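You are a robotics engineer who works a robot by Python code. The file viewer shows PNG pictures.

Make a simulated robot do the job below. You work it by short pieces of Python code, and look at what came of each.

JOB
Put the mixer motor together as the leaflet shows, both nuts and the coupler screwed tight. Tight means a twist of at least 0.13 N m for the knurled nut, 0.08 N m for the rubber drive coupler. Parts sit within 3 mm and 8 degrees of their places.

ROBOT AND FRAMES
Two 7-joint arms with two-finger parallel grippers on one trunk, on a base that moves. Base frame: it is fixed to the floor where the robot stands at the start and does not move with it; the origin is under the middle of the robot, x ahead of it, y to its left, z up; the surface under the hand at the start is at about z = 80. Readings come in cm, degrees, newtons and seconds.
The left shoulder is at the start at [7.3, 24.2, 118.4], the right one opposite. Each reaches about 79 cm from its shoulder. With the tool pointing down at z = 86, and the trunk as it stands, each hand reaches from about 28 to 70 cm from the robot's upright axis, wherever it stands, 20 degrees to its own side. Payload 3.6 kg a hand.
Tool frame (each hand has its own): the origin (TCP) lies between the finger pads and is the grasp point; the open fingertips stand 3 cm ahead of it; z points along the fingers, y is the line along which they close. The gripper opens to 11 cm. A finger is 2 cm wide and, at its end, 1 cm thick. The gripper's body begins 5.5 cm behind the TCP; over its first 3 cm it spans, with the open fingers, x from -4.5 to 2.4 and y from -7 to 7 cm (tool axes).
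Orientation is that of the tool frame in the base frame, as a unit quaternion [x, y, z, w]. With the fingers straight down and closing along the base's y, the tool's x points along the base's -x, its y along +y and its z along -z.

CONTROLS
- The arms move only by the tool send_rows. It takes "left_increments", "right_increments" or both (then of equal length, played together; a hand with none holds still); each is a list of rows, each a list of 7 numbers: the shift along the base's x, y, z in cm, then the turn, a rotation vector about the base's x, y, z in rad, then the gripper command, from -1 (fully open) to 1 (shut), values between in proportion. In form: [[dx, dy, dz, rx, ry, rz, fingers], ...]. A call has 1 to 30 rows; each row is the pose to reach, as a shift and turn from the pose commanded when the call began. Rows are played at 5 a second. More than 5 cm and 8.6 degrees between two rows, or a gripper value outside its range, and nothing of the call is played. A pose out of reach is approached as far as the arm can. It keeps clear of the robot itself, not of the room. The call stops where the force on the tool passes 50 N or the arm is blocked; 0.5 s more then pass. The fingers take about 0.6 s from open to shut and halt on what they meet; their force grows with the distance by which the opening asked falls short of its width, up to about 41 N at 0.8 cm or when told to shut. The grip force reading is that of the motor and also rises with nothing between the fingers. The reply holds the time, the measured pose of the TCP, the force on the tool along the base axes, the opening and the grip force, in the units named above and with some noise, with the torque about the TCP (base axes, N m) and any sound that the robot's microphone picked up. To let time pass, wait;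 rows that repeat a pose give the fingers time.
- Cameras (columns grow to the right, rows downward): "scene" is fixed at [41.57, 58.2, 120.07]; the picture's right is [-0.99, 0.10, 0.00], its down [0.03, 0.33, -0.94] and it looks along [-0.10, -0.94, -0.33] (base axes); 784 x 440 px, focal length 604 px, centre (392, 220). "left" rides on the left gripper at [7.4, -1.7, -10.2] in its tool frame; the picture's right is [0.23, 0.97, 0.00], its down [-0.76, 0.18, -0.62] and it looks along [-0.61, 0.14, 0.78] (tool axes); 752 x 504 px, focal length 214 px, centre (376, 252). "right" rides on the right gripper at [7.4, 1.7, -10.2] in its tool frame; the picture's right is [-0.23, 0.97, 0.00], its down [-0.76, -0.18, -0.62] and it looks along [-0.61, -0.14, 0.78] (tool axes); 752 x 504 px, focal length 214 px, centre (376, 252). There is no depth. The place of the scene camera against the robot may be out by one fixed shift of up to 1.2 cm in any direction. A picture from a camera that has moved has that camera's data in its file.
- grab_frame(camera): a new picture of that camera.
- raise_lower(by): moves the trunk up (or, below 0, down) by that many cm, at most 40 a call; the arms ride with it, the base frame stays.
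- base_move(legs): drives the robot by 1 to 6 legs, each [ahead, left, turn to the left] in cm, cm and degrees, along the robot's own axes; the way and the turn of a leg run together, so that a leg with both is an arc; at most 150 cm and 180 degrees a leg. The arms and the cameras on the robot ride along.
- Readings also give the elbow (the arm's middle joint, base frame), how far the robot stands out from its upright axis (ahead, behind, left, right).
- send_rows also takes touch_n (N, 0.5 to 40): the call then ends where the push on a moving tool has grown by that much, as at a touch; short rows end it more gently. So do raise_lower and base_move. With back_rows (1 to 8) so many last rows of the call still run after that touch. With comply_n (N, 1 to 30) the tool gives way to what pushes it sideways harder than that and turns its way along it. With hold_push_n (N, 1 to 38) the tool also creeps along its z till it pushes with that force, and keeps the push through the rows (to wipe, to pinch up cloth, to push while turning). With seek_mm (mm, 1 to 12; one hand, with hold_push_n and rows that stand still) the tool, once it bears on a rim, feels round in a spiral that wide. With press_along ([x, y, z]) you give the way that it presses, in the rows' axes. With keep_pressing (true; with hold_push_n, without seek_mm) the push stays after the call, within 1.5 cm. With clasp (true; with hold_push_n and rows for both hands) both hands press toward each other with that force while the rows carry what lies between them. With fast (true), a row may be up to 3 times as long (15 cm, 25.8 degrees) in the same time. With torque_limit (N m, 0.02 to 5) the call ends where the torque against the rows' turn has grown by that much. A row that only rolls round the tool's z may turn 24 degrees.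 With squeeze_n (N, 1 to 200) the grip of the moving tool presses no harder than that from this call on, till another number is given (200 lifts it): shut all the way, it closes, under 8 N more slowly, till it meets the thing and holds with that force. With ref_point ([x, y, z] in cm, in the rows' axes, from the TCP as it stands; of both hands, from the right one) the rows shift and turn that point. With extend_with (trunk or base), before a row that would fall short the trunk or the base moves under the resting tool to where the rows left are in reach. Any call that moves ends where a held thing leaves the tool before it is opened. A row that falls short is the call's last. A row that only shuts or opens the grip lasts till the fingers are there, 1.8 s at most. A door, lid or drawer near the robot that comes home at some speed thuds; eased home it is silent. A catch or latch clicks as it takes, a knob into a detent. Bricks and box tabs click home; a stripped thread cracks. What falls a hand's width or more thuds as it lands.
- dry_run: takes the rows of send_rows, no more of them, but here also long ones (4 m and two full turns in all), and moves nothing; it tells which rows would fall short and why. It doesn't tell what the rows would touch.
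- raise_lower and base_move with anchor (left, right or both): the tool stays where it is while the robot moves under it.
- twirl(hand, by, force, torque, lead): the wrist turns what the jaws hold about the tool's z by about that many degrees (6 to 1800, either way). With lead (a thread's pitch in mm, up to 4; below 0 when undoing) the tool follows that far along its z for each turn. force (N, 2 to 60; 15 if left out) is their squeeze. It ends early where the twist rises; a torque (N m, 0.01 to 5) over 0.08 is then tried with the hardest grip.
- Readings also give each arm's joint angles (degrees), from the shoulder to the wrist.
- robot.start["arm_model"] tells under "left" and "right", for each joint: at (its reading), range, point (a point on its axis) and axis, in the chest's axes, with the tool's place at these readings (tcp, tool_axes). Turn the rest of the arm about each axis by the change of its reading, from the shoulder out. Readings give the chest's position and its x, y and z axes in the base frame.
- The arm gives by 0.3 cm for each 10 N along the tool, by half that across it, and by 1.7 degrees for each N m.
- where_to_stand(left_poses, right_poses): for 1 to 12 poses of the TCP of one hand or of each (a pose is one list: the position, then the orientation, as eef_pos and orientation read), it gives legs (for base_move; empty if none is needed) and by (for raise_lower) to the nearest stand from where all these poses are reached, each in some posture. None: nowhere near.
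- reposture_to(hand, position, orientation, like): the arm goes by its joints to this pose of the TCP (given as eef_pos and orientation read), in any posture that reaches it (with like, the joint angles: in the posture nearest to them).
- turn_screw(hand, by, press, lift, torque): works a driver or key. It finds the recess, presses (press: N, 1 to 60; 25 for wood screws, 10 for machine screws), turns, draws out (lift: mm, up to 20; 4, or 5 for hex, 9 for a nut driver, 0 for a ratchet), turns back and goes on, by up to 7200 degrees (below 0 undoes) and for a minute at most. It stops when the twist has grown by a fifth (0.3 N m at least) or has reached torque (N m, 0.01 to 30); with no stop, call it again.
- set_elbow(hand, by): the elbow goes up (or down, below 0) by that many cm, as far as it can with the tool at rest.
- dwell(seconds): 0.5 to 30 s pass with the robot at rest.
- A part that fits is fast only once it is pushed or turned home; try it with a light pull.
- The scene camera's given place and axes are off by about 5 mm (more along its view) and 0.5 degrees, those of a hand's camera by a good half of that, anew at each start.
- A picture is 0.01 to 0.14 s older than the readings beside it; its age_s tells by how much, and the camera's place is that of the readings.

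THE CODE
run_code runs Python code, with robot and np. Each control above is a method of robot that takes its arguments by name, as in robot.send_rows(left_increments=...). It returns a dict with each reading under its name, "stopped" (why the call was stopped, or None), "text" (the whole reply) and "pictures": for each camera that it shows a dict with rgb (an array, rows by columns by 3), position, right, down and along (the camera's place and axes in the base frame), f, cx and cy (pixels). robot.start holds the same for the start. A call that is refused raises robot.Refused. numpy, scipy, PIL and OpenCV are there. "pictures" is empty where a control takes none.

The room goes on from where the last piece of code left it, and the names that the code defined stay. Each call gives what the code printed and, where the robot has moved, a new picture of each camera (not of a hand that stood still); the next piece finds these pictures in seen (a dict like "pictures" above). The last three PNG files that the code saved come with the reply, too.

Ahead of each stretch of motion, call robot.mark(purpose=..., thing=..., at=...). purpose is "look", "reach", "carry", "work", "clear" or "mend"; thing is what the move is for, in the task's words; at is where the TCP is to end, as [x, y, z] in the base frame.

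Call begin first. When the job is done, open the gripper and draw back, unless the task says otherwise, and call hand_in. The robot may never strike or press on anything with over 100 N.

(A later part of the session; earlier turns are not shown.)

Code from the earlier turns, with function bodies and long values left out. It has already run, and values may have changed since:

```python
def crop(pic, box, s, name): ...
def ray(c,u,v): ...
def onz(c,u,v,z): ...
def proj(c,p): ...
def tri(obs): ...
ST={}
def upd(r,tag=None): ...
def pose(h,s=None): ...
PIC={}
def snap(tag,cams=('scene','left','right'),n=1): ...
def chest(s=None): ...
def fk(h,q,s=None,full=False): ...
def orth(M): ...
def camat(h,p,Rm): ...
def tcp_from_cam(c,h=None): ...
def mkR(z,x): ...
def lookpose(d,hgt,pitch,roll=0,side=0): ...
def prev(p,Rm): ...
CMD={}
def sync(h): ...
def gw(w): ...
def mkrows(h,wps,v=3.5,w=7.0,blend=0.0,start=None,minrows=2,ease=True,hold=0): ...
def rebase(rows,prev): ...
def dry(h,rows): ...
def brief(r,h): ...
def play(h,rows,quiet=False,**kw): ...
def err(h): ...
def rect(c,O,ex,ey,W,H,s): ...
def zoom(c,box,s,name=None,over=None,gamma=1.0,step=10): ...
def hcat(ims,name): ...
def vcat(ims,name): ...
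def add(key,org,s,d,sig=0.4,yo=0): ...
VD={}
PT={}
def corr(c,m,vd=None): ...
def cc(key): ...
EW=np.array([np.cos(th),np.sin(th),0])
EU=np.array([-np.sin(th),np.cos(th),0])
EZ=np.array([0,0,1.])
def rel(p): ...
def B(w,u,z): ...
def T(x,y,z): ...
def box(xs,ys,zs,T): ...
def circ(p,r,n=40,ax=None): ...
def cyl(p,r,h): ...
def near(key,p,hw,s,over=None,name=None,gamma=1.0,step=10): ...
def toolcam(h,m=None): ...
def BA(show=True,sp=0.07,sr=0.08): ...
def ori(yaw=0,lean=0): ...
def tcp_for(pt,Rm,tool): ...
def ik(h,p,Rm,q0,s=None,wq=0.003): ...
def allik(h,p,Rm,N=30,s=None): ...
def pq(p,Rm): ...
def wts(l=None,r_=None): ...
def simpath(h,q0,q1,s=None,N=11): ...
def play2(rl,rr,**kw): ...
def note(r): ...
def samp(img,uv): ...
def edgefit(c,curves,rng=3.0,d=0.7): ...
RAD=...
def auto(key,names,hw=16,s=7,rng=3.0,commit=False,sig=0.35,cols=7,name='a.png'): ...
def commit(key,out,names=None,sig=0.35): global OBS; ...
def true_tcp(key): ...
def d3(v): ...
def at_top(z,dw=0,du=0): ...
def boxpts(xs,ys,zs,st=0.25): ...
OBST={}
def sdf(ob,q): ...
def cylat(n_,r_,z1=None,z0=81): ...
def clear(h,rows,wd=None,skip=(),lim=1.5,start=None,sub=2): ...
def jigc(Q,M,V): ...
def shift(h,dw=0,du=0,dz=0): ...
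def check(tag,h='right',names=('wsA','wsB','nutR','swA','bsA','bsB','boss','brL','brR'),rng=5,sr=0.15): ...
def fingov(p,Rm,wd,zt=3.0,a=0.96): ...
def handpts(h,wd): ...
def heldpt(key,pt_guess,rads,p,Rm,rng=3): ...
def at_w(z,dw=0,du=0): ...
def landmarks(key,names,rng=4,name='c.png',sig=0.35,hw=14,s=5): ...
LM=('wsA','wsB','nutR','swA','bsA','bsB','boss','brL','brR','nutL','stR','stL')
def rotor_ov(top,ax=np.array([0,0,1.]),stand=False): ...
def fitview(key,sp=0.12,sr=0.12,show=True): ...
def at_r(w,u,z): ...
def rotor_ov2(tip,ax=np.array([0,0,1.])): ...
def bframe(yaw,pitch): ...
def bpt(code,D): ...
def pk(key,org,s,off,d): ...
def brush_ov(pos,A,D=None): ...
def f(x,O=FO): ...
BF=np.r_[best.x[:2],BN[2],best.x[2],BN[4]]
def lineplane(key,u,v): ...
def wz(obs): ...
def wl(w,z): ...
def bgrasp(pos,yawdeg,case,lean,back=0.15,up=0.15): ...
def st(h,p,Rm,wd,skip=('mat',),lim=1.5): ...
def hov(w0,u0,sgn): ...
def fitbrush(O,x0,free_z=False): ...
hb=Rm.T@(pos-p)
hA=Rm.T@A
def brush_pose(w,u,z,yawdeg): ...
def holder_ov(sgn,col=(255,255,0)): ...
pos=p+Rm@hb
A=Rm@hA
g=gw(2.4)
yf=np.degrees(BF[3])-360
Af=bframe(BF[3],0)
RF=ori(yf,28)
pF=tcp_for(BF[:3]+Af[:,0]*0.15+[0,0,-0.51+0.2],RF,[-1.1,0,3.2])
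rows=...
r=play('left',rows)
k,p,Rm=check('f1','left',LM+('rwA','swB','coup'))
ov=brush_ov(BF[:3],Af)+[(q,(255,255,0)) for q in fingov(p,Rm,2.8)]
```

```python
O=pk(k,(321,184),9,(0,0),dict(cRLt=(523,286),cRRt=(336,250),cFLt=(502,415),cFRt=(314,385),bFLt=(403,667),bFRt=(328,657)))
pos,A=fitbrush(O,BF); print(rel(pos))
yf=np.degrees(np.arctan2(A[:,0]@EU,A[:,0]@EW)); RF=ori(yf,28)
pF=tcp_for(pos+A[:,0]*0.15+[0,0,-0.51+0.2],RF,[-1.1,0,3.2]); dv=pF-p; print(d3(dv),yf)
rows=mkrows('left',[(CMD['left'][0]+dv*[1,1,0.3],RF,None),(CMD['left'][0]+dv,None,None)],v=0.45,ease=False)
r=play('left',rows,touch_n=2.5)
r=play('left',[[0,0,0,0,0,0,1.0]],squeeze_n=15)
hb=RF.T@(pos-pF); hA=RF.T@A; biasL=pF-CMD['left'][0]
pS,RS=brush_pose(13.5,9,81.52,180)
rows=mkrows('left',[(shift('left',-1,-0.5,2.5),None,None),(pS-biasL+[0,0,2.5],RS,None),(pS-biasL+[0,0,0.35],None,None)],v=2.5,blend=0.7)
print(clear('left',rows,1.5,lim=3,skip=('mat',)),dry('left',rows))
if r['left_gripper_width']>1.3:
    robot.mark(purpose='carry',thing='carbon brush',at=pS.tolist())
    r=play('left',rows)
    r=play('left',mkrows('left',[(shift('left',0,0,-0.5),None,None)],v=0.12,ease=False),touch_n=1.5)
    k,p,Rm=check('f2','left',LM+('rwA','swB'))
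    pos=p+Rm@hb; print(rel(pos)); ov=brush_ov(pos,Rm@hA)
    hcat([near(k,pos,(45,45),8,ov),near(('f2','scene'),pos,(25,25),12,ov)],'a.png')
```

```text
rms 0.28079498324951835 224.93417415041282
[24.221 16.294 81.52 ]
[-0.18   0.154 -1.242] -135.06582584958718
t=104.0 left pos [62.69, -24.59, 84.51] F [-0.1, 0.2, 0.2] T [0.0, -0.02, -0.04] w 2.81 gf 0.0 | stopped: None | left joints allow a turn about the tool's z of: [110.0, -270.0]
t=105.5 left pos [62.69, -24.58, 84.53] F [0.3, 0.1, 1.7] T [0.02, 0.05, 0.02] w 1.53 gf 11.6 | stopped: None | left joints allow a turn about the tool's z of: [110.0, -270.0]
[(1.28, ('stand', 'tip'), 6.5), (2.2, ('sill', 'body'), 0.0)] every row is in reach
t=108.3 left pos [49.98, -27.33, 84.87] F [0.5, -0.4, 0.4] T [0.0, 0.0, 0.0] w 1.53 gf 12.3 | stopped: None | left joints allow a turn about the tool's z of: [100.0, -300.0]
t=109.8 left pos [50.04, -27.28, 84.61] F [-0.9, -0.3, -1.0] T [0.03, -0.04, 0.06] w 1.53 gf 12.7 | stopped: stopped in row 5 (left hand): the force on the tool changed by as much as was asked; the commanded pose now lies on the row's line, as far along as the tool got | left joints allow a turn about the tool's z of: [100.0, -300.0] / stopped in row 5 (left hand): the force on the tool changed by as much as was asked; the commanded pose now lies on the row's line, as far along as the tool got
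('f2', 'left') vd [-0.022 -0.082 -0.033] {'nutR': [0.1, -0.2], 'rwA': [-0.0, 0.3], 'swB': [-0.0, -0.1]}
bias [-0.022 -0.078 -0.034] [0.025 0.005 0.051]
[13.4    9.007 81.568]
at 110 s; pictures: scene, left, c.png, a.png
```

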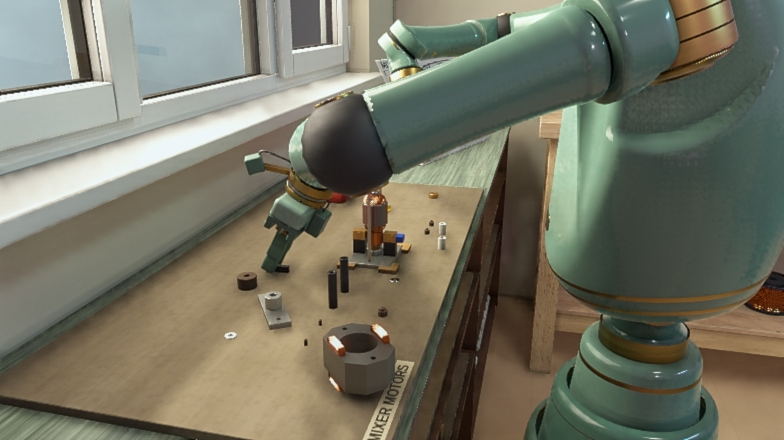

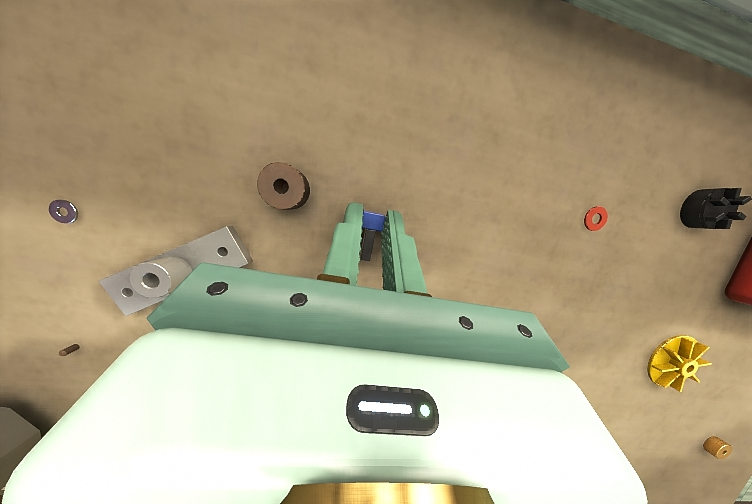

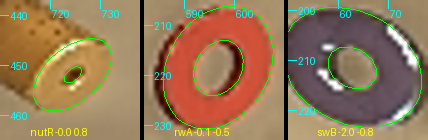

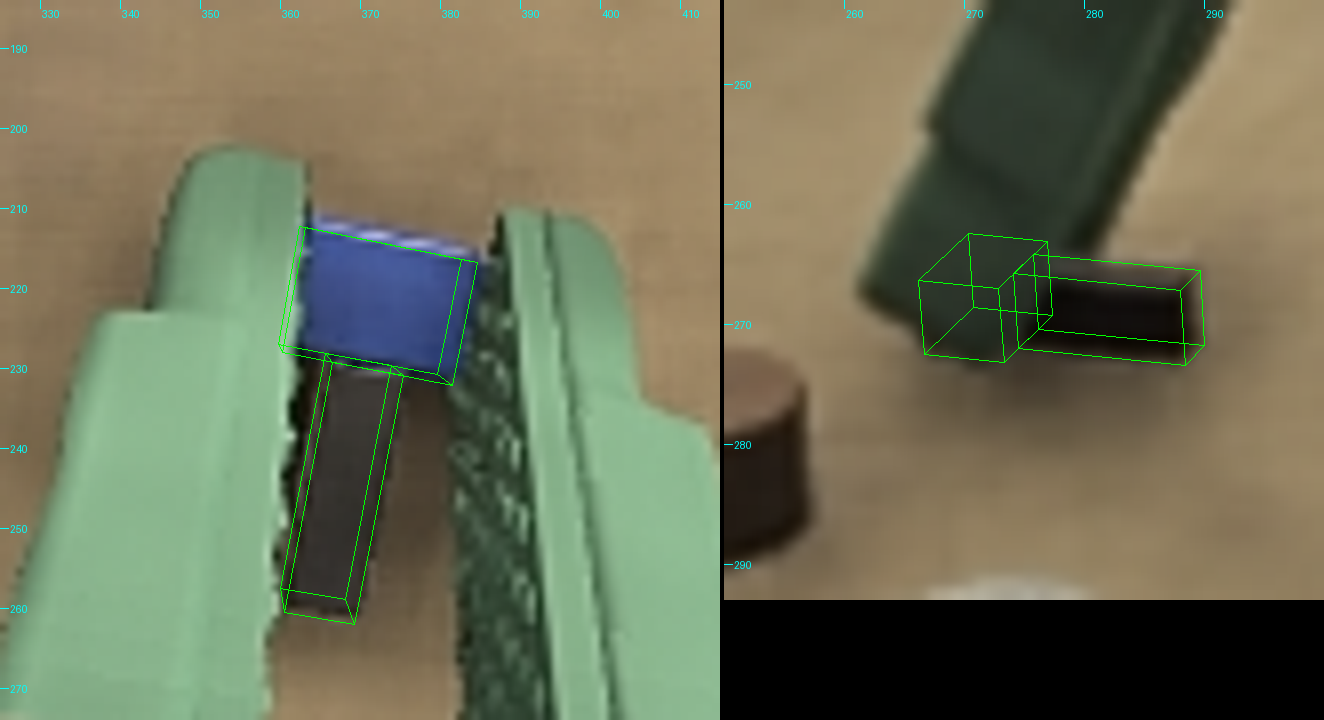

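```python
print(rel(np.array(ST['left_elbow'])),ST['left_joint angles'])
pos[2]=81.52; pos=pos+0.05*EW
biasL=p-CMD['left'][0]
g=gw(2.5)
pG,RG=bgrasp(pos,180,1,8,back=0.15,up=0.15)
pm_,Rm_=ori(180,10),None
pmid=tcp_for(pos+[0,0,0.25]+0.9*EW,ori(180,10),[0,0,3.2])
rows=np.vstack([[0,0,0,0,0,0,g],mkrows('left',[(pmid-biasL,ori(180,10),g),(pG-biasL+[0,0,0.35],RG,g),(pG-biasL,RG,g)],v=1.0,w=6,blend=0.5,hold=1)]); rows[:,6]=g
print(clear('left',rows,lim=1.0),dry('left',rows))
robot.mark(purpose='reach',thing='carbon brush',at=pG.tolist())
r=play('left',rows)
r=play('left',[[0,0,0,0,0,0,1.0]],squeeze_n=20)
print(rel(np.array(ST['left_elbow'])),ST['left_joint angles'])
k,p,Rm=check('f3','left',LM+('rwA','swB','stand'))
print(d3(p-pG)); ov=brush_ov(pos,bframe(np.pi,0))
hcat([near(k,pos,(35,40),10,ov),near(k,pos,(35,40),10,gamma=0.7)],'a.png')
```

```text
[ -7.117  35.047 107.35 ] [76.6, 26.4, -92.5, 96.3, 66.8, -87.2, -75.7]
[(0.19, ('mat', 'tip'), 10.0)] every row is in reach
t=112.5 left pos [52.38, -28.26, 84.49] F [0.7, 0.2, 0.5] T [0.02, -0.01, 0.01] w 2.51 gf 0.1 | stopped: None | left joints allow a turn about the tool's z of: [70.0, -300.0]
t=113.2 left pos [52.46, -28.1, 84.48] F [0.0, -0.5, 0.4] T [-0.04, -0.04, 0.04] w 1.50 gf 17.5 | stopped: None | left joints allow a turn about the tool's z of: [70.0, -300.0]
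[ -4.461  26.408 108.91 ] [80.7, 10.2, -85.9, 52.8, 113.4, -103.9, -105.0]
('f3', 'left') vd [ 0.145 -0.017 -0.113] {'brR': [-0.1, -0.1], 'rwA': [-0.0, 0.0], 'swB': [-0.0, 0.0], 'stand': [0.1, -0.1]}
bias [ 0.21  -0.063 -0.038] [ 0.054 -0.044 -0.271]
[ 0.232  0.015 -0.004]
at 113 s; pictures: scene, left, c.png, a.png
```

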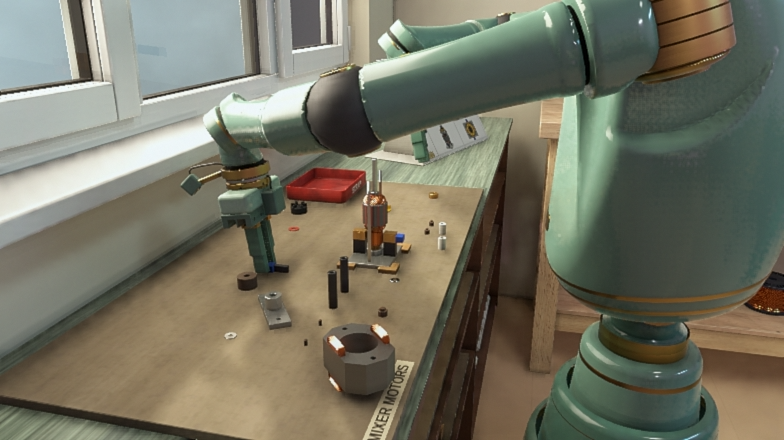

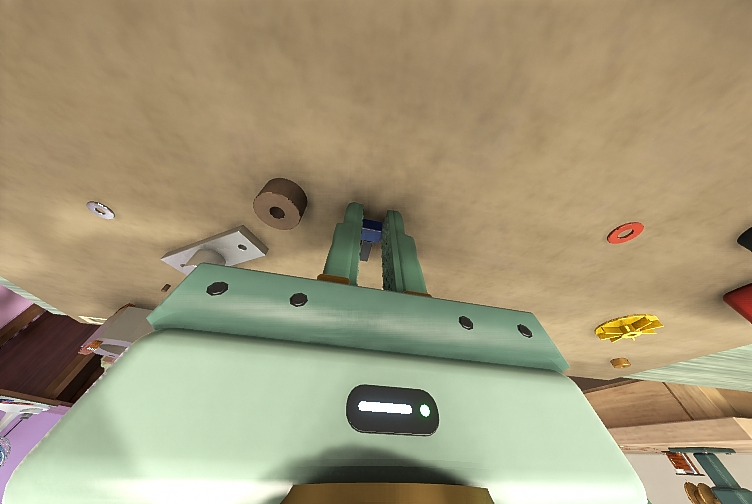

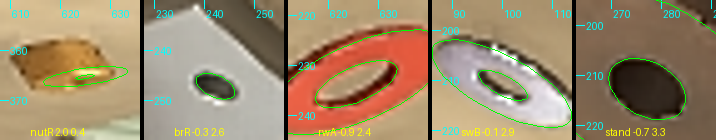

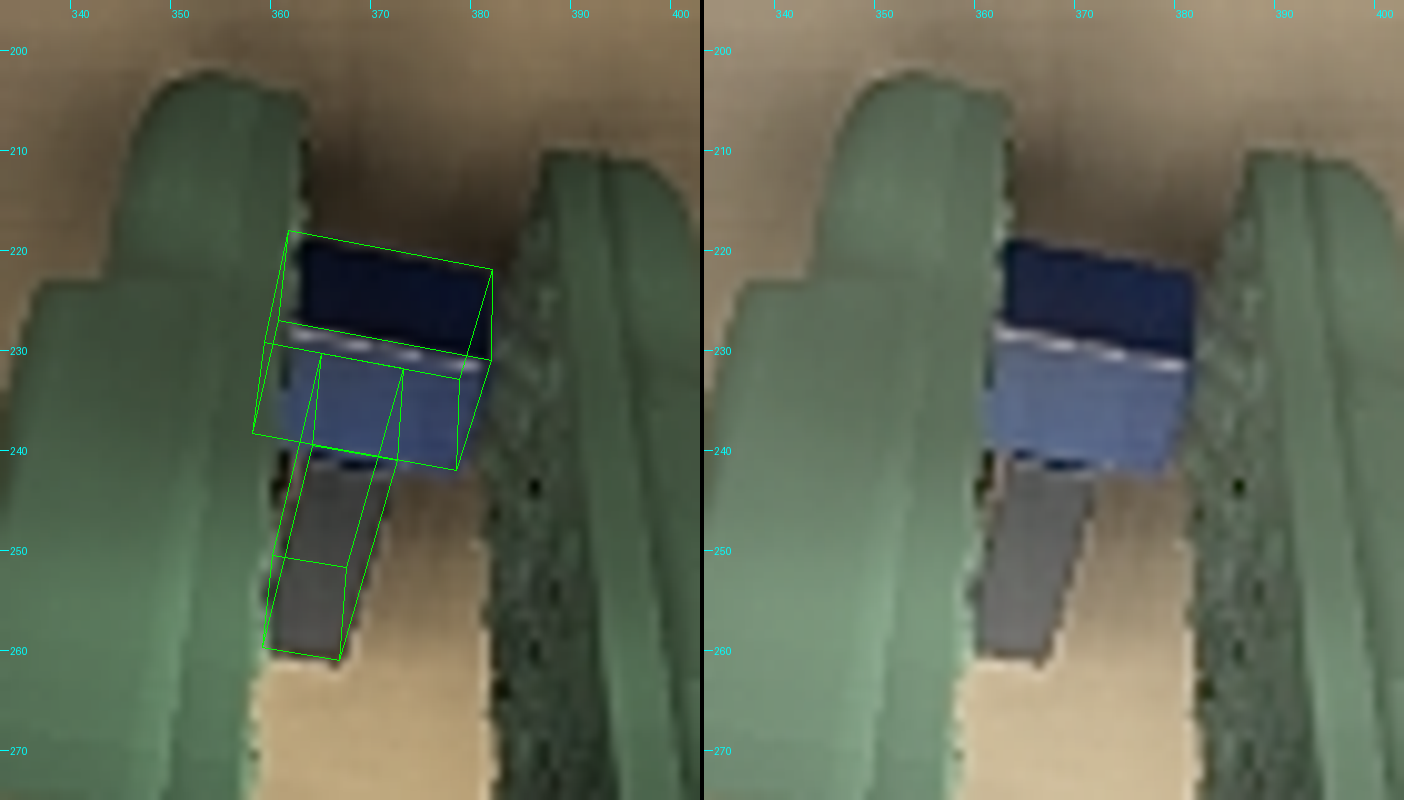

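```python
O=pk(k,(333,195),10,(0,0),dict(cRLt=(489,366),cRLb=(492,271),bFLt=(341,664),bFRt=(272,652),cFLt=(461,479)))
pos,A=fitbrush(O,np.r_[pos,np.pi]); A=bframe(np.arctan2(-(Rm[:,0]@EU),-(Rm[:,0]@EW)),0); hb=Rm.T@(pos-p); hA=Rm.T@A; print(hb,hA)
biasL=p-CMD['left'][0]
JC=np.array([0.08,0.05])
pI,RI=brush_pose(JC[0]+3.5+2.26+0.35,JC[1],84.71,180)
rows=mkrows('left',[(shift('left',-1,-1,2.8),None,None),(pI-biasL+2*EW+0.5*EU,RI,None),(pI-biasL,RI,None)],v=2.2,blend=0.7,hold=3)
print(clear('left',rows,1.5,lim=3,skip=('mat',)),dry('left',rows))
robot.mark(purpose='carry',thing='carbon brush',at=(pI-2.6*EW).tolist())
r=play('left',rows)
k,p,Rm=check('f4','left',LM+('rwA','swB','stand'))
pos=p+Rm@hb; A=Rm@hA; print('brush',rel(pos),'tip',rel(pos+A[:,0]*2.26),np.degrees(d3(A[:,0])))
ov=brush_ov(pos,A)+holder_ov(1)
landmarks(('f4','right'),LM,name=None); fitview(('f4','right'))
hcat([near(k,pos+A[:,0]*1.5,(28,35),12,ov),near(k,pos+A[:,0]*1.5,(28,35),12,gamma=0.7)],'a.png')
vcat([hcat([near(('f4','scene'),pos+A[:,0]*2,(24,14),16,ov),near(('f4','scene'),pos+A[:,0]*2,(24,14),16,gamma=0.7)],None),hcat([near(('f4','right'),pos+A[:,0]*2,(24,24),12,ov),near(('f4','right'),pos+A[:,0]*2,(24,24),12,gamma=0.7)],None)],'b.png')
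```

```text
rms 0.27301223352695103 180.8886827512462
[-1.539  0.047  3.202] [[-0.99  -0.    -0.138]
 [ 0.     1.    -0.001]
 [ 0.138 -0.001 -0.99 ]]
[(2.28, ('stand', 'fing'), 0.0), (2.72, ('stand', 'tip'), 0.0), (2.82, ('holdF', 'tip'), 12.0)] every row is in reach
t=115.7 left pos [42.75, -34.02, 87.78] F [-0.3, -0.8, 0.4] T [-0.03, -0.04, 0.02] w 1.50 gf 17.5 | stopped: None | left joints allow a turn about the tool's z of: [100.0, -290.0]
('f4', 'left') vd [ 0.17  -0.037  0.127] {'nutR': [0.1, -0.2], 'bsB': [-0.6, -0.3], 'boss': [-0.1, 0.2], 'brR': [0.3, -0.1], 'nutL': [0.0, -0.0], 'rwA': [0.1, 0.1]}
bias [ 0.163 -0.067 -0.009] [ 0.012 -0.008 -0.257]
brush [ 6.143  0.056 84.738] tip [ 3.883  0.066 84.738] [-57.295   0.257  -0.008]
('f4', 'right') vd [-0.146 -0.069  0.025] {'wsA': [-0.1, -0.1], 'wsB': [0.0, 0.0], 'nutR': [-0.0, -0.1], 'swA': [-0.2, 0.7], 'bsA': [0.1, -0.8], 'bsB': [-0.1, 0.2], 'boss': [0.4, -0.4], 'brR': [-0.1, 0.1], 'nutL': [-0.0, -0.1], 'stR': [0.1, 0.2]}
at 116 s; pictures: scene, left, c.png, a.png, b.png
```

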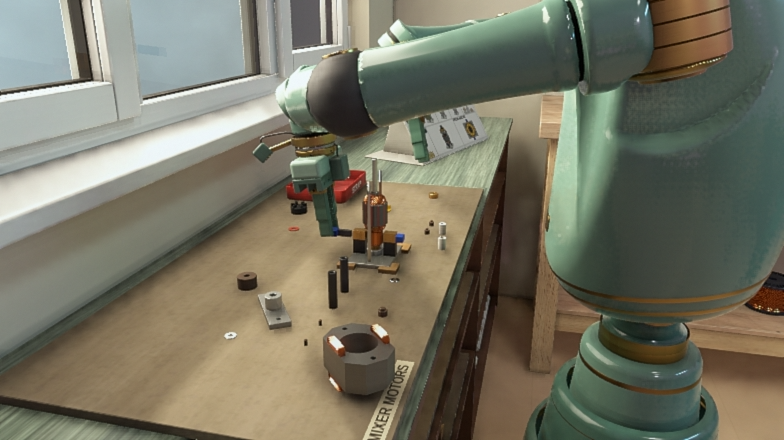

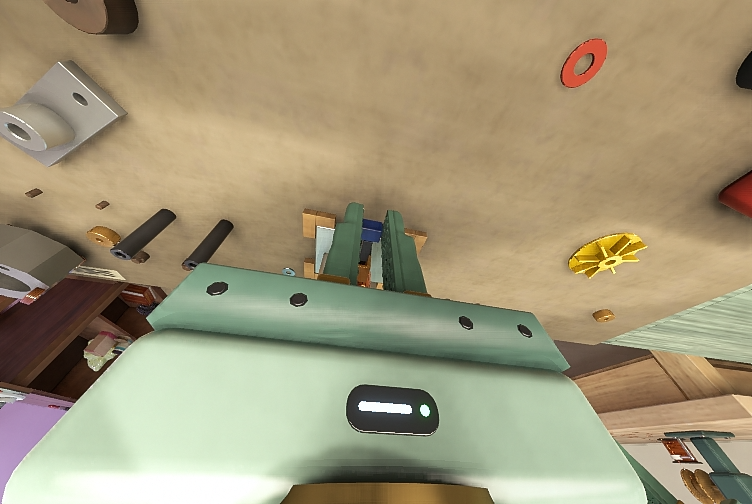

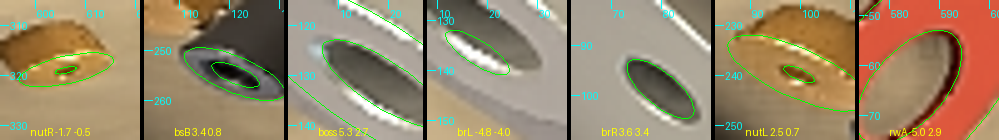

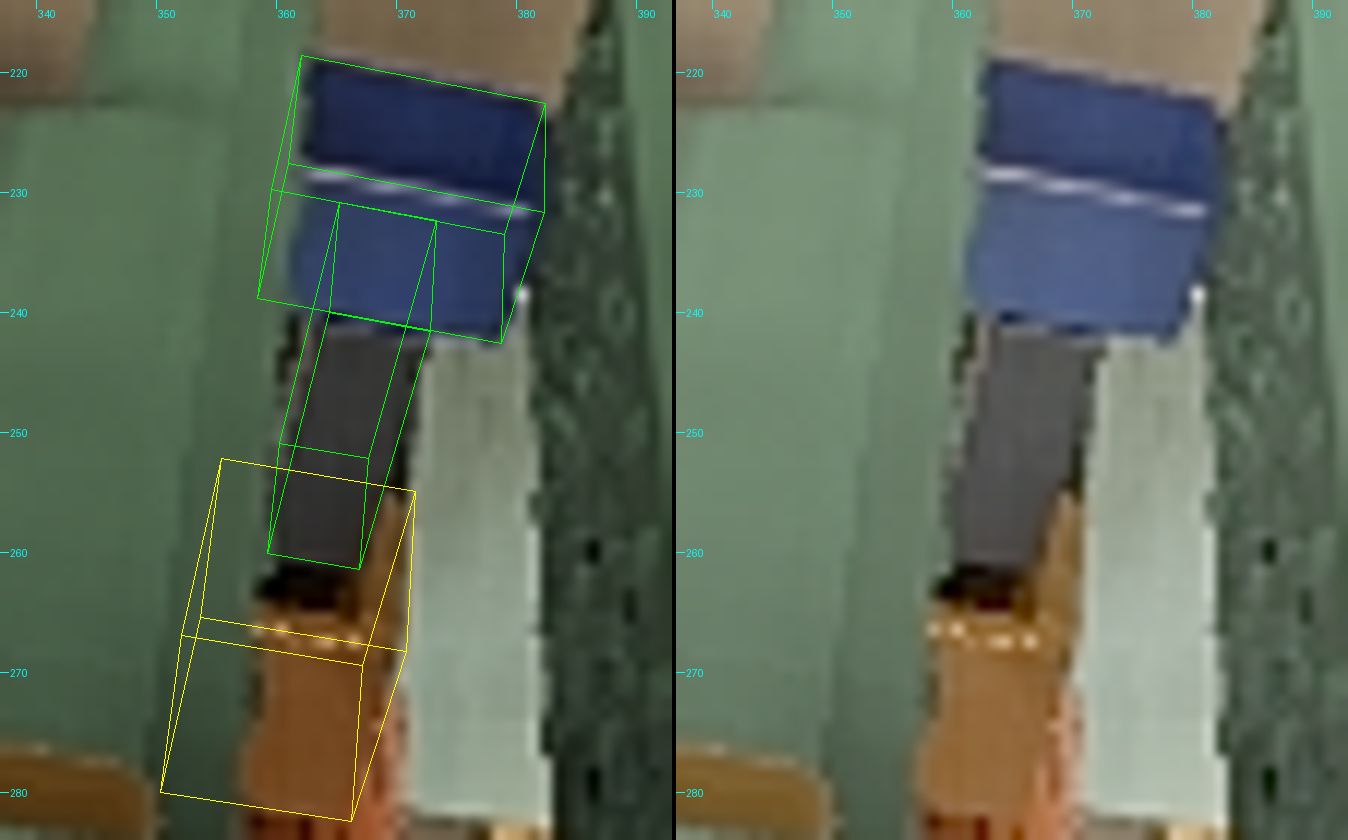

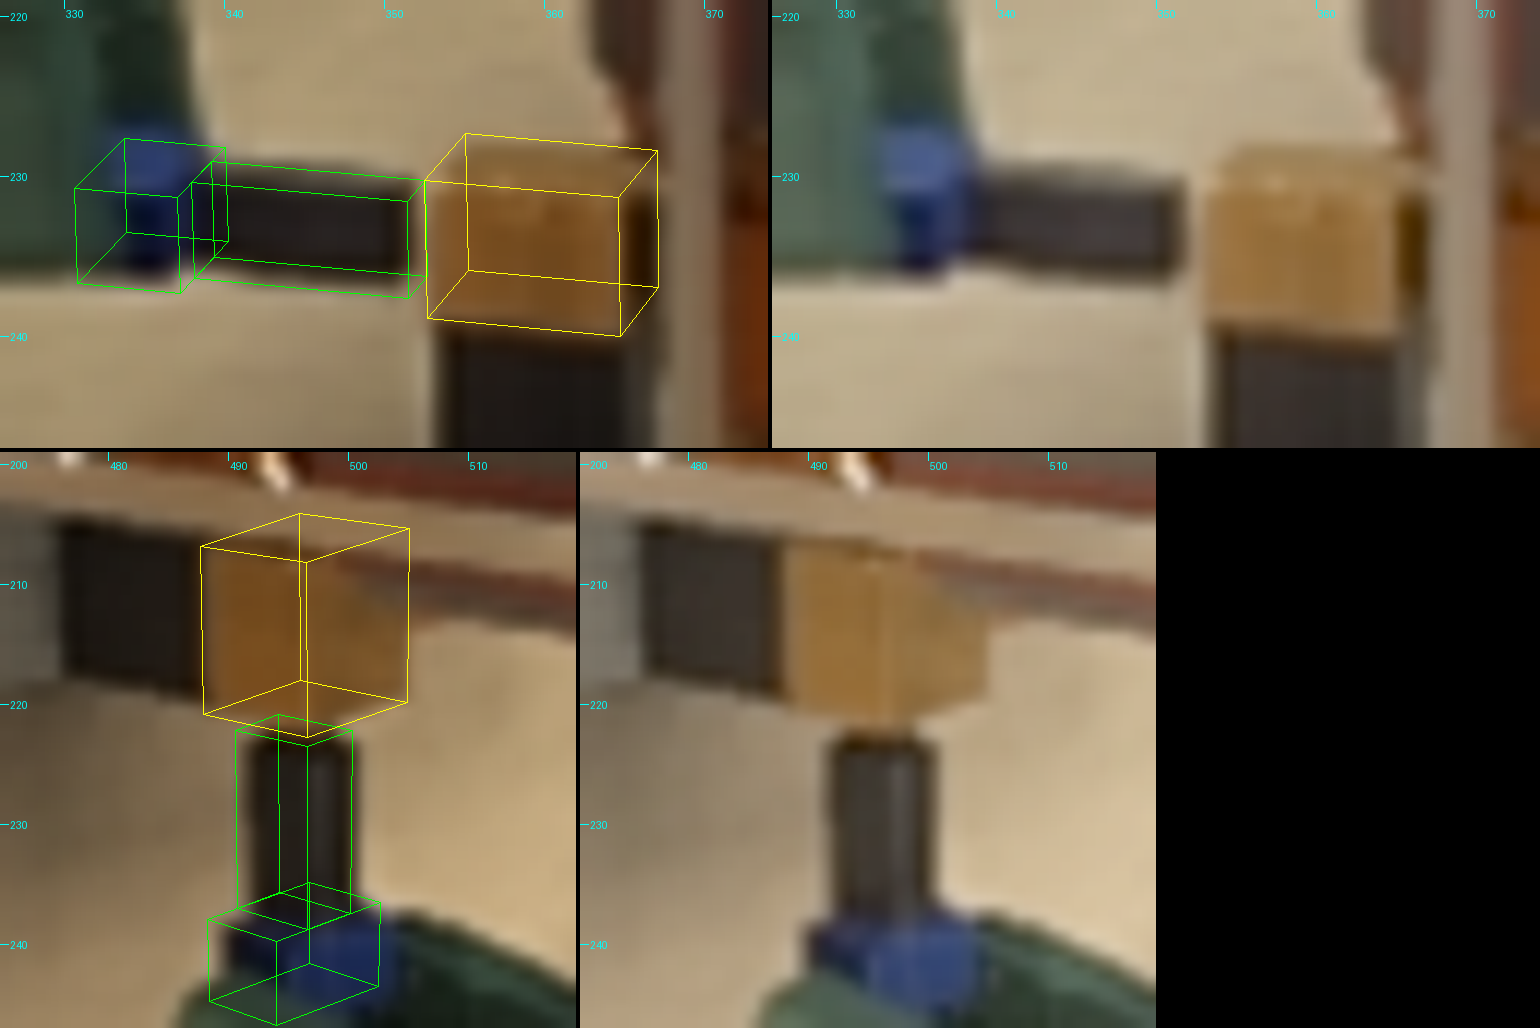

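```python
def sil_center(key,pos,A,t0,t1,N=9):
    """offset (in cm along z) of the carbon's outline from the model"""
    c=cc(key); img=c['rgb'].astype(np.float32); offs=[]
    for t in np.linspace(t0,t1,N):
        P0=pos+A[:,0]*t; uv=proj(c,P0); ta=proj(c,P0+A[:,0]*0.1)-uv; ta/=np.linalg.norm(ta); nn=np.array([-ta[1],ta[0]])
        zz=(proj(c,P0+0.1*EZ)-uv)@nn/0.1
        cs=[(proj(c,P0+A[:,1]*a+A[:,2]*b)-uv)@nn for a in(-.315,.315) for b in(-.51,.51)]
        es=[]
        for e_,sg in((min(cs),-1),(max(cs),1)):
            ss=e_+np.linspace(-2.2,2.2,45); pr=samp(img,uv+ss[:,None]*nn).sum(1); g=np.gradient(pr)*sg; g=np.maximum(g-0.2*g.max(),0); es.append((ss*g).sum()/g.sum()-e_)
        offs.append(np.array(es)/zz)
    return np.mean(offs,0),np.mean(offs)
hbN=np.array([1.313,0.033,3.304]); hAN=np.array([[0.985,0.005,0.174],[0.006,-1,-0.004],[0.174,0.005,-0.985]])
for tag,t0 in(('n3',1.7),('n4',1.7),('n5',1.2)):
    p_,R_=true_tcp((tag,'left')); ps=p_+R_@hbN
    if tag!='n3': VD[tag,'right']=VD['n3','right']; PIC[tag,'right'].update({a:PIC['n3','right'][a] for a in('position','right','down','along')})
    print(tag,rel(ps),sil_center((tag,'scene'),ps,R_@hAN,0.6,t0),sil_center((tag,'right'),ps,R_@hAN,0.4,0.7))
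print('f4',rel(pos),sil_center(('f4','scene'),pos,A,0.6,1.8),sil_center(('f4','right'),pos,A,0.6,1.8))
```

```text
n3 [-5.916 -0.083 84.835] (array([-0.031, -0.077]), np.float64(-0.053961436415235604)) (array([0.136, 0.018]), np.float64(0.0765582662039667))
n4 [-5.738  0.179 84.569] (array([ 0.05 , -0.038]), np.float64(0.006203702631326278)) (array([0.126, 0.044]), np.float64(0.08518219810397662))
n5 [-5.146  0.107 84.707] (array([ 0.011, -0.057]), np.float64(-0.02308630409441006)) (array([0.051, 0.046]), np.float64(0.048572000419015986))
f4 [ 6.143  0.056 84.738] (array([0.003, 0.067]), np.float64(0.0350974368186015)) (array([0.137, 0.084]), np.float64(0.11080013351607933))
at 116 s; pictures: none, as the robot has not moved
```

```python
robot.mark(purpose='work',thing='carbon brush',at=shift('left',-2.6,0,-0.04).tolist())
dz=-0.04
ds=list(np.arange(0.08,0.7,0.1))+list(np.arange(0.85,2.3,0.24))+list(np.arange(2.4,2.9,0.08))
rows=np.array([[*(-EW*d+EZ*dz),0,0,0,1] for d in ds])
pb=CMD['left'][0].copy()
r=play('left',rows,touch_n=2.5); print(d3(CMD['left'][0]-pb))
k,p,Rm=check('f5','left',LM+('rwA','swB','stand'))
pos=p+Rm@hb; A=Rm@hA; print('brush',rel(pos),'tip',rel(pos+A[:,0]*2.26))
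ov=brush_ov(pos,A)+holder_ov(1)
hcat([near(k,pos+A[:,0]*1,(28,35),10,ov),near(k,pos+A[:,0]*1,(28,35),10,gamma=0.7),vcat([near(('f5','scene'),pos+A[:,0]*1,(20,14),12,ov),near(('f5','scene'),pos+A[:,0]*1,(20,14),12,gamma=0.7)],None)],'a.png')
```

```text
t=117.7 left pos [42.19, -34.07, 87.6] F [1.3, -0.1, -0.1] T [0.02, -0.03, -0.01] w 1.50 gf 18.0 | stopped: stopped in row 7 (left hand): the force on the tool changed by as much as was asked; the commanded pose now lies on the row's line, as far along as the tool got | left joints allow a turn about the tool's z of: [100.0, -290.0] / stopped in row 7 (left hand): the force on the tool changed by as much as was asked; the commanded pose now lies on the row's line, as far along as the tool got
[-0.539 -0.065 -0.192]
('f5', 'left') vd [ 0.193 -0.081  0.048] {'nutR': [0.2, -0.3], 'bsB': [-0.8, -0.1], 'brR': [0.2, 0.0], 'nutL': [0.1, 0.1], 'rwA': [0.1, 0.1]}
bias [ 0.182 -0.087  0.058] [-0.035  0.063 -0.001]
brush [ 5.623 -0.029 84.614] tip [ 3.363 -0.018 84.615]
at 118 s; pictures: scene, left, c.png, a.png
```

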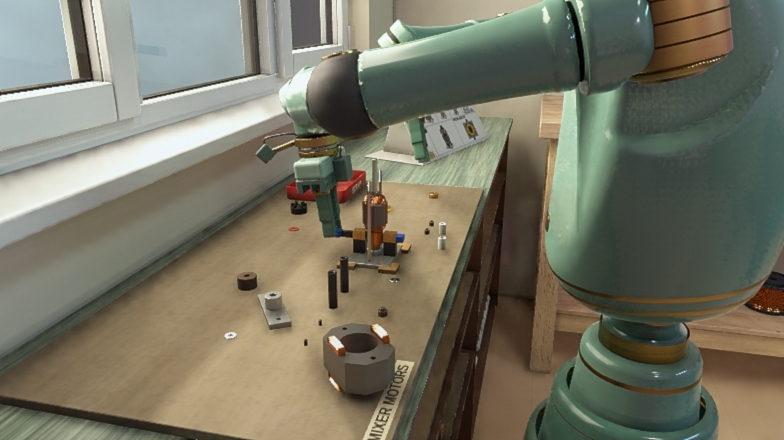

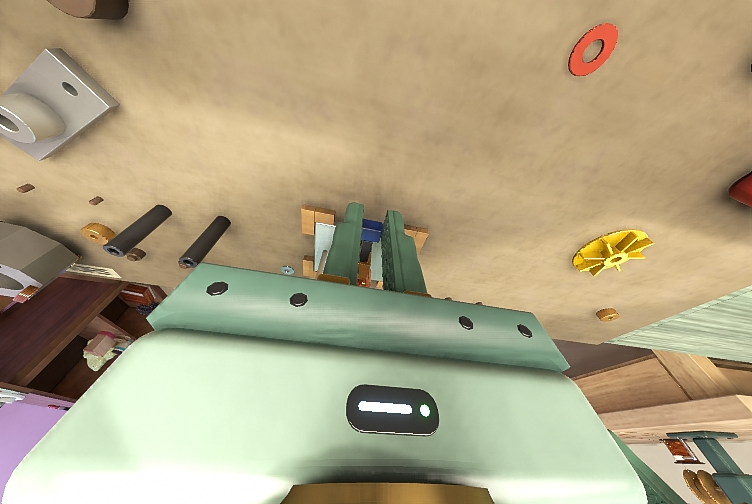

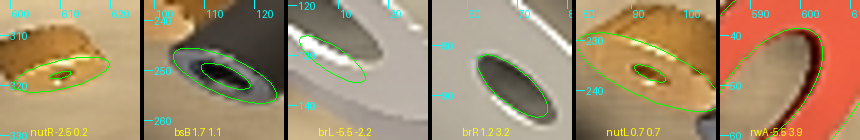

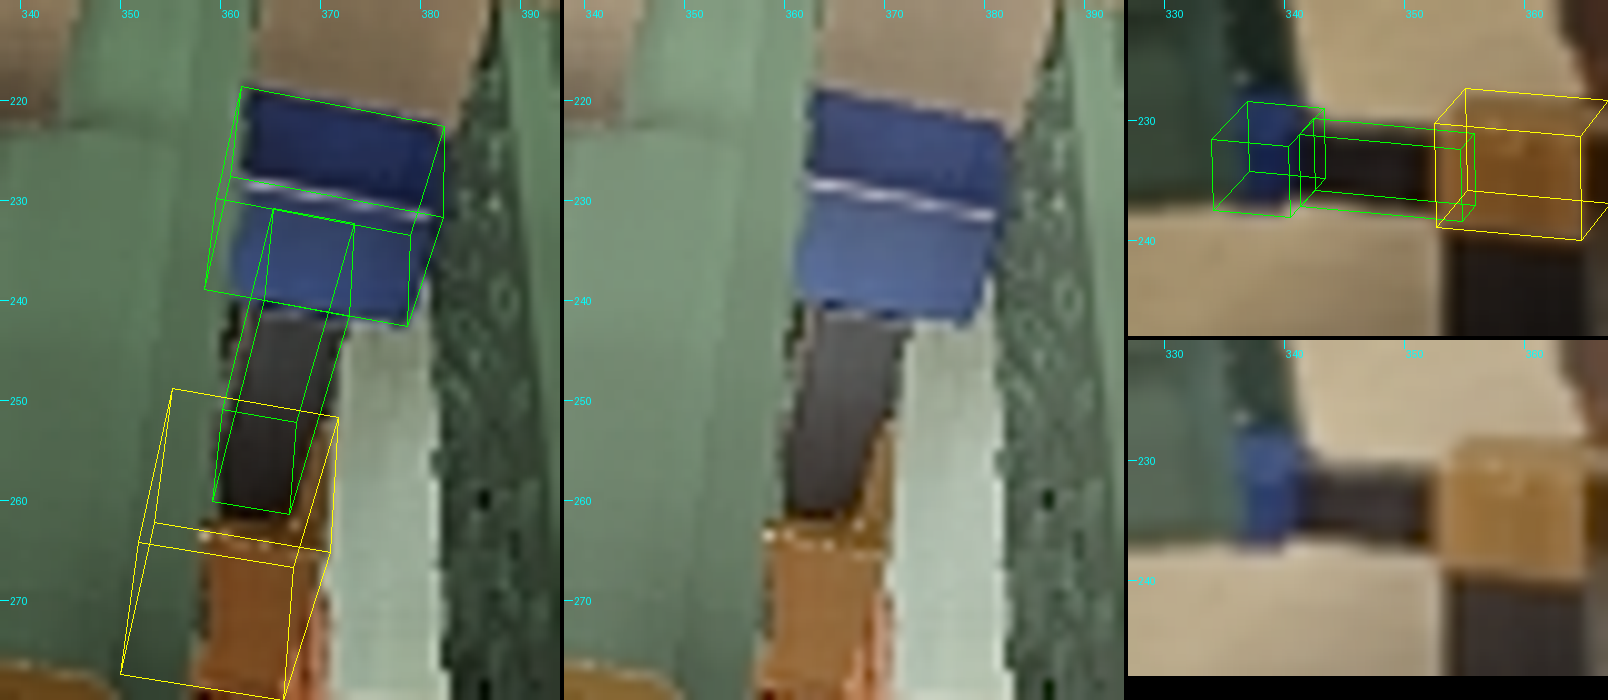

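```python
VD['f5','right']=VD['f4','right']; PIC['f5','right'].update({a:PIC['f4','right'][a] for a in('position','right','down','along')})
print('f5',rel(pos),sil_center(('f5','scene'),pos,A,0.6,1.5),sil_center(('f5','right'),pos,A,0.6,1.5))
du,dz=0.08,0.08
r=play('left',[[*(0.12*EW),0,0,0,1],[*(0.2*EW+du*EU+dz*EZ),0,0,0,1],[*(0.2*EW+du*EU+dz*EZ),0,0,0,1]])
ds=list(np.arange(0.08,0.6,0.1))+list(np.arange(0.75,2.1,0.24))+list(np.arange(2.1,2.7,0.08))
rows=np.array([[*(-EW*d),0,0,0,1] for d in ds])
pb=CMD['left'][0].copy()
r=play('left',rows,touch_n=2.5); print(d3(CMD['left'][0]-pb))
k,p,Rm=check('f6','left',('nutR','bsB','brR','nutL','rwA','fan','bsA'),rng=7)
pos=p+Rm@hb; A=Rm@hA; print('brush',rel(pos),'tip',rel(pos+A[:,0]*2.26))
ov=brush_ov(pos,A)+holder_ov(1)
hcat([near(k,pos+A[:,0]*1,(28,35),10,ov),near(k,pos+A[:,0]*1,(28,35),10,gamma=0.7),vcat([near(('f6','scene'),pos+A[:,0]*1,(20,14),12,ov),near(('f6','scene'),pos+A[:,0]*1,(20,14),12,gamma=0.7)],None)],'a.png')
```

```text
f5 [ 5.623 -0.029 84.614] (array([0.001, 0.067]), np.float64(0.03411250337030383)) (array([0.157, 0.122]), np.float64(0.13957075183090745))
t=118.5 left pos [42.52, -34.0, 87.62] F [-0.6, -0.2, 0.7] T [0.01, 0.0, 0.01] w 1.50 gf 18.0 | stopped: None | left joints allow a turn about the tool's z of: [100.0, -290.0]
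t=120.0 left pos [42.23, -33.89, 87.69] F [-0.1, -0.2, 0.0] T [-0.04, -0.03, 0.01] w 1.50 gf 17.9 | stopped: stopped in row 5 (left hand): the force on the tool changed by as much as was asked; the commanded pose now lies on the row's line, as far along as the tool got | left joints allow a turn about the tool's z of: [100.0, -290.0] / stopped in row 5 (left hand): the force on the tool changed by as much as was asked; the commanded pose now lies on the row's line, as far along as the tool got
[-0.135  0.007  0.098]
('f6', 'left') vd [ 0.161 -0.019 -0.025] {'nutR': [-0.0, -0.2], 'bsB': [-0.7, -0.1], 'brR': [0.2, 0.0], 'nutL': [0.1, 0.0], 'rwA': [0.1, 0.0]}
bias [ 0.159 -0.013 -0.024] [-0.032 -0.001 -0.077]
brush [ 5.665  0.131 84.71 ] tip [ 3.405  0.142 84.71 ]
at 120 s; pictures: scene, c.png, a.png
```

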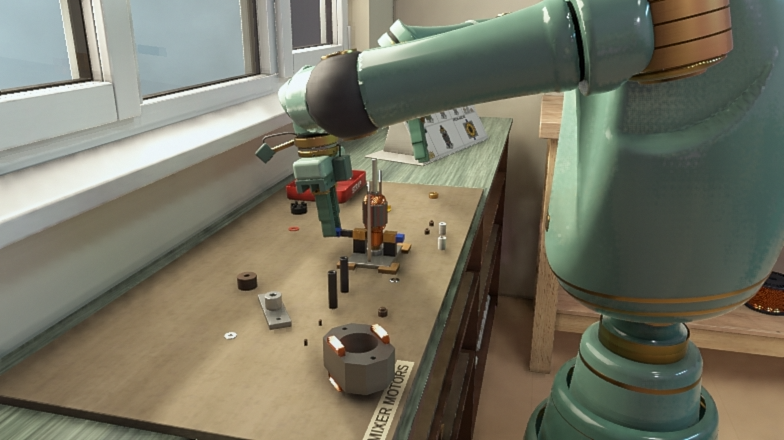

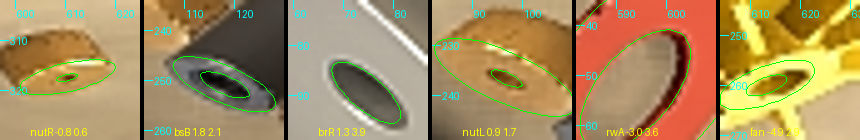

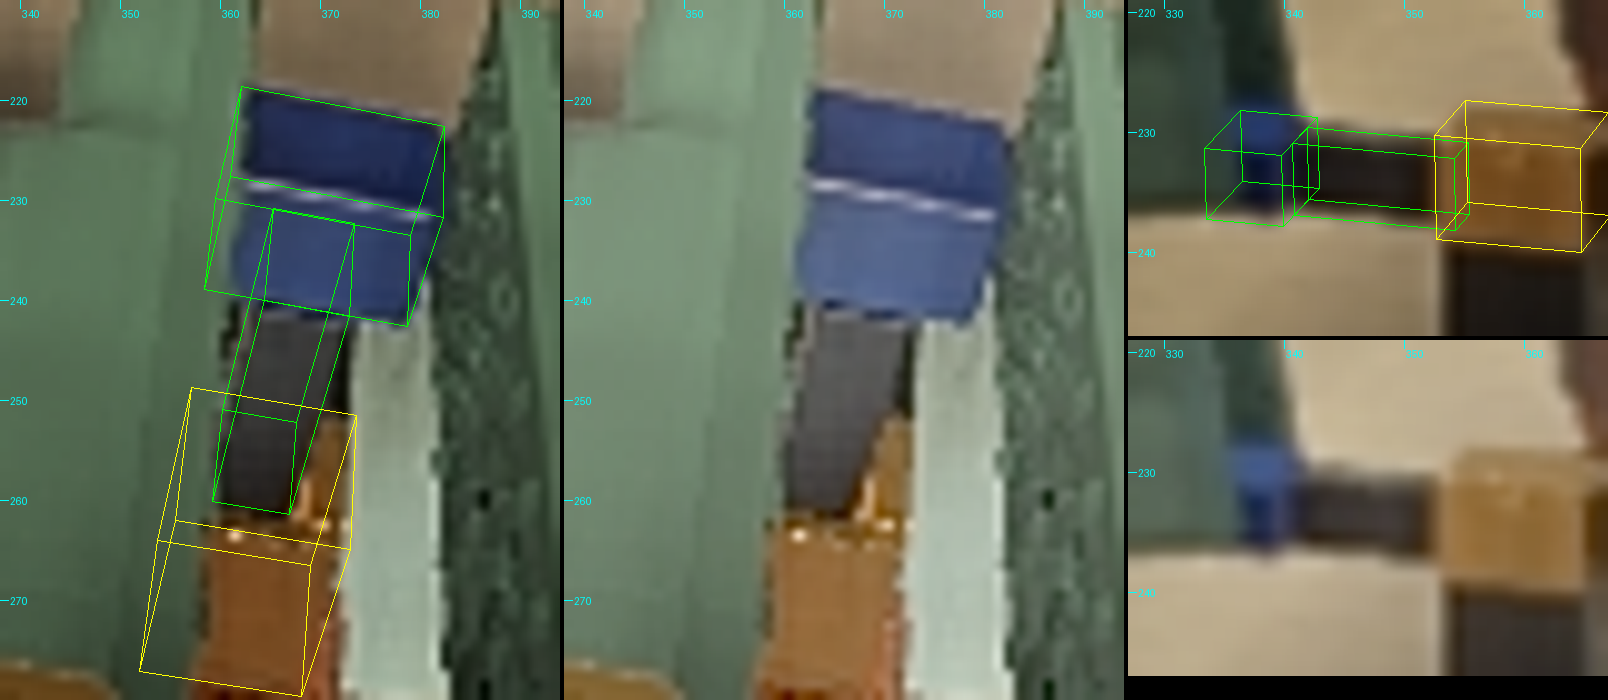

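```python
ims=[];ims2=[]
for tag,w0 in(('f4',3.58),('f5',3.5),('f6',3.5)):
    k=(tag,'left'); p_,R_=true_tcp(k); ps=p_+R_@hb; A_=R_@hA
    fr=lambda hw,z0,z1:np.array([B(w0,JC[1]+a,z) for a,z in((-hw,z0),(hw,z0),(hw,z1),(-hw,z1),(-hw,z0))])
    tipr=np.array([ps+A_@np.array([2.26,a*0.315,b*0.51]) for a,b in((-1,-1),(1,-1),(1,1),(-1,1),(-1,-1))])
    ims.append(zoom(cc(k),(354,246,378,272),22,over=[(fr(0.7,84.17,85.64),(255,255,0)),(fr(0.36,84.17,85.28),(255,0,0)),tipr],gamma=0.6,step=5))
    ims2.append(zoom(cc(k),(354,246,378,272),22,gamma=0.6,step=5))
vcat([hcat(ims,None),hcat(ims2,None)],'a.png')
VD['f6','right']=VD['f4','right']; PIC['f6','right'].update({a:PIC['f4','right'][a] for a in('position','right','down','along')})
print('f6',rel(pos),sil_center(('f6','scene'),pos,A,0.6,1.5),sil_center(('f6','right'),pos,A,0.6,1.5))
```

```text
f6 [ 5.665  0.131 84.71 ] (array([-0.018,  0.092]), np.float64(0.03664125366878927)) (array([0.185, 0.177]), np.float64(0.1807076840918869))
at 120 s; pictures: a.png
```

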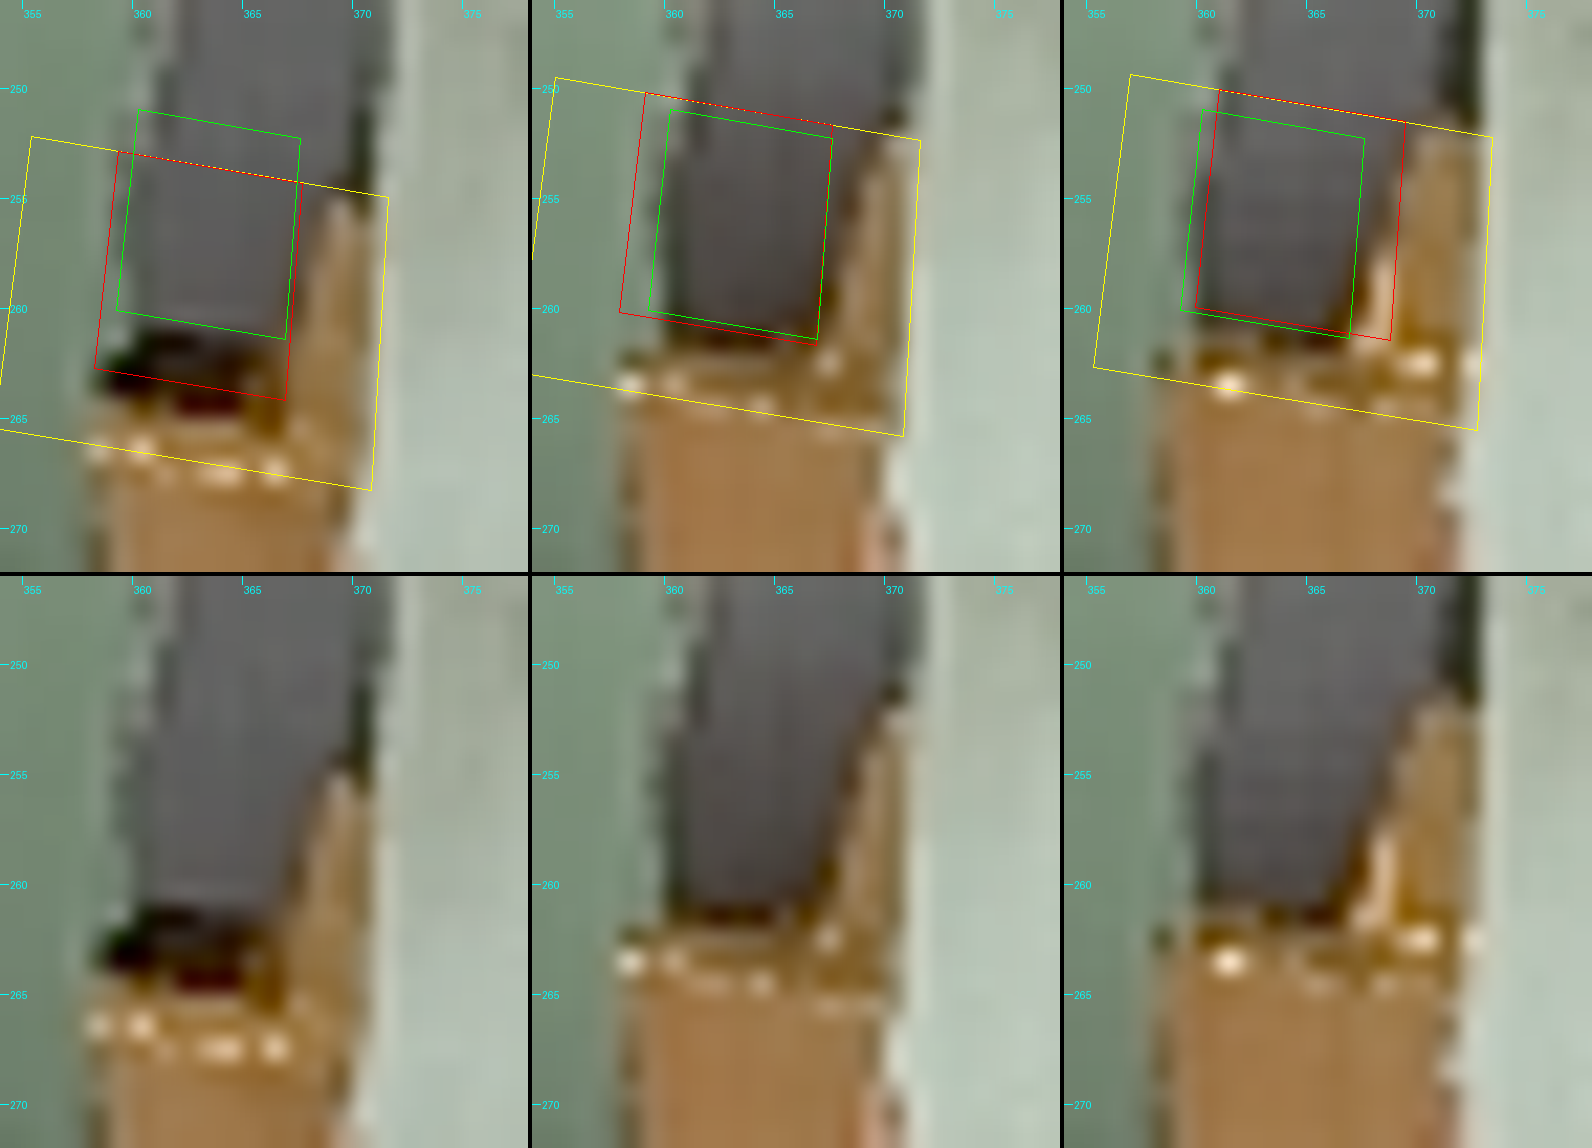

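```python
seq=[(0.0,-0.05,0.0),(0.03,-0.1,0.01),(0.08,-0.13,0.02),(0.14,-0.15,0.02),(0.22,-0.13,0.02),(0.32,-0.11,0.02),(0.45,-0.11,0.02)]+[(d,-0.11,0.02) for d in list(np.arange(0.65,1.9,0.24))+list(np.arange(1.95,2.5,0.08))]
rows=np.array([[*(-EW*d+EU*a+EZ*b),0,0,0,1] for d,a,b in seq])
pb=CMD['left'][0].copy()
r=play('left',rows,touch_n=3); print(d3(CMD['left'][0]-pb))
k,p,Rm=check('f7','left',('nutR','bsB','brR','nutL','rwA','bsA'),rng=7)
pos=p+Rm@hb; A=Rm@hA; print('brush',rel(pos),'tip',rel(pos+A[:,0]*2.26))
ov=brush_ov(pos,A)+holder_ov(1)
hcat([near(k,pos+A[:,0]*1,(28,35),10,ov),near(k,pos+A[:,0]*1,(28,35),10,gamma=0.7),vcat([near(('f7','scene'),pos+A[:,0]*1,(20,14),12,ov),near(('f7','scene'),pos+A[:,0]*1,(20,14),12,gamma=0.7)],None)],'a.png')
```

```text
t=124.3 left pos [40.18, -33.2, 87.67] F [0.9, -1.0, -0.3] T [-0.04, -0.03, -0.02] w 1.50 gf 18.2 | stopped: stopped in row 19 (left hand): the force on the tool changed by as much as was asked; the commanded pose now lies on the row's line, as far along as the tool got | left joints allow a turn about the tool's z of: [100.0, -280.0] / stopped in row 19 (left hand): the force on the tool changed by as much as was asked; the commanded pose now lies on the row's line, as far along as the tool got
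[-2.253 -0.1    0.049]
('f7', 'left') vd [ 0.199 -0.065 -0.019] {'nutR': [-0.1, -0.0], 'bsB': [-0.9, -0.4], 'brR': [0.1, -0.3], 'nutL': [1.0, 0.4], 'bsA': [0.2, 0.4]}
bias [ 0.203 -0.06  -0.024] [-0.027 -0.034 -0.06 ]
brush [ 3.46  -0.013 84.756] tip [ 1.2   -0.001 84.752]
at 124 s; pictures: scene, left, c.png, a.png
```

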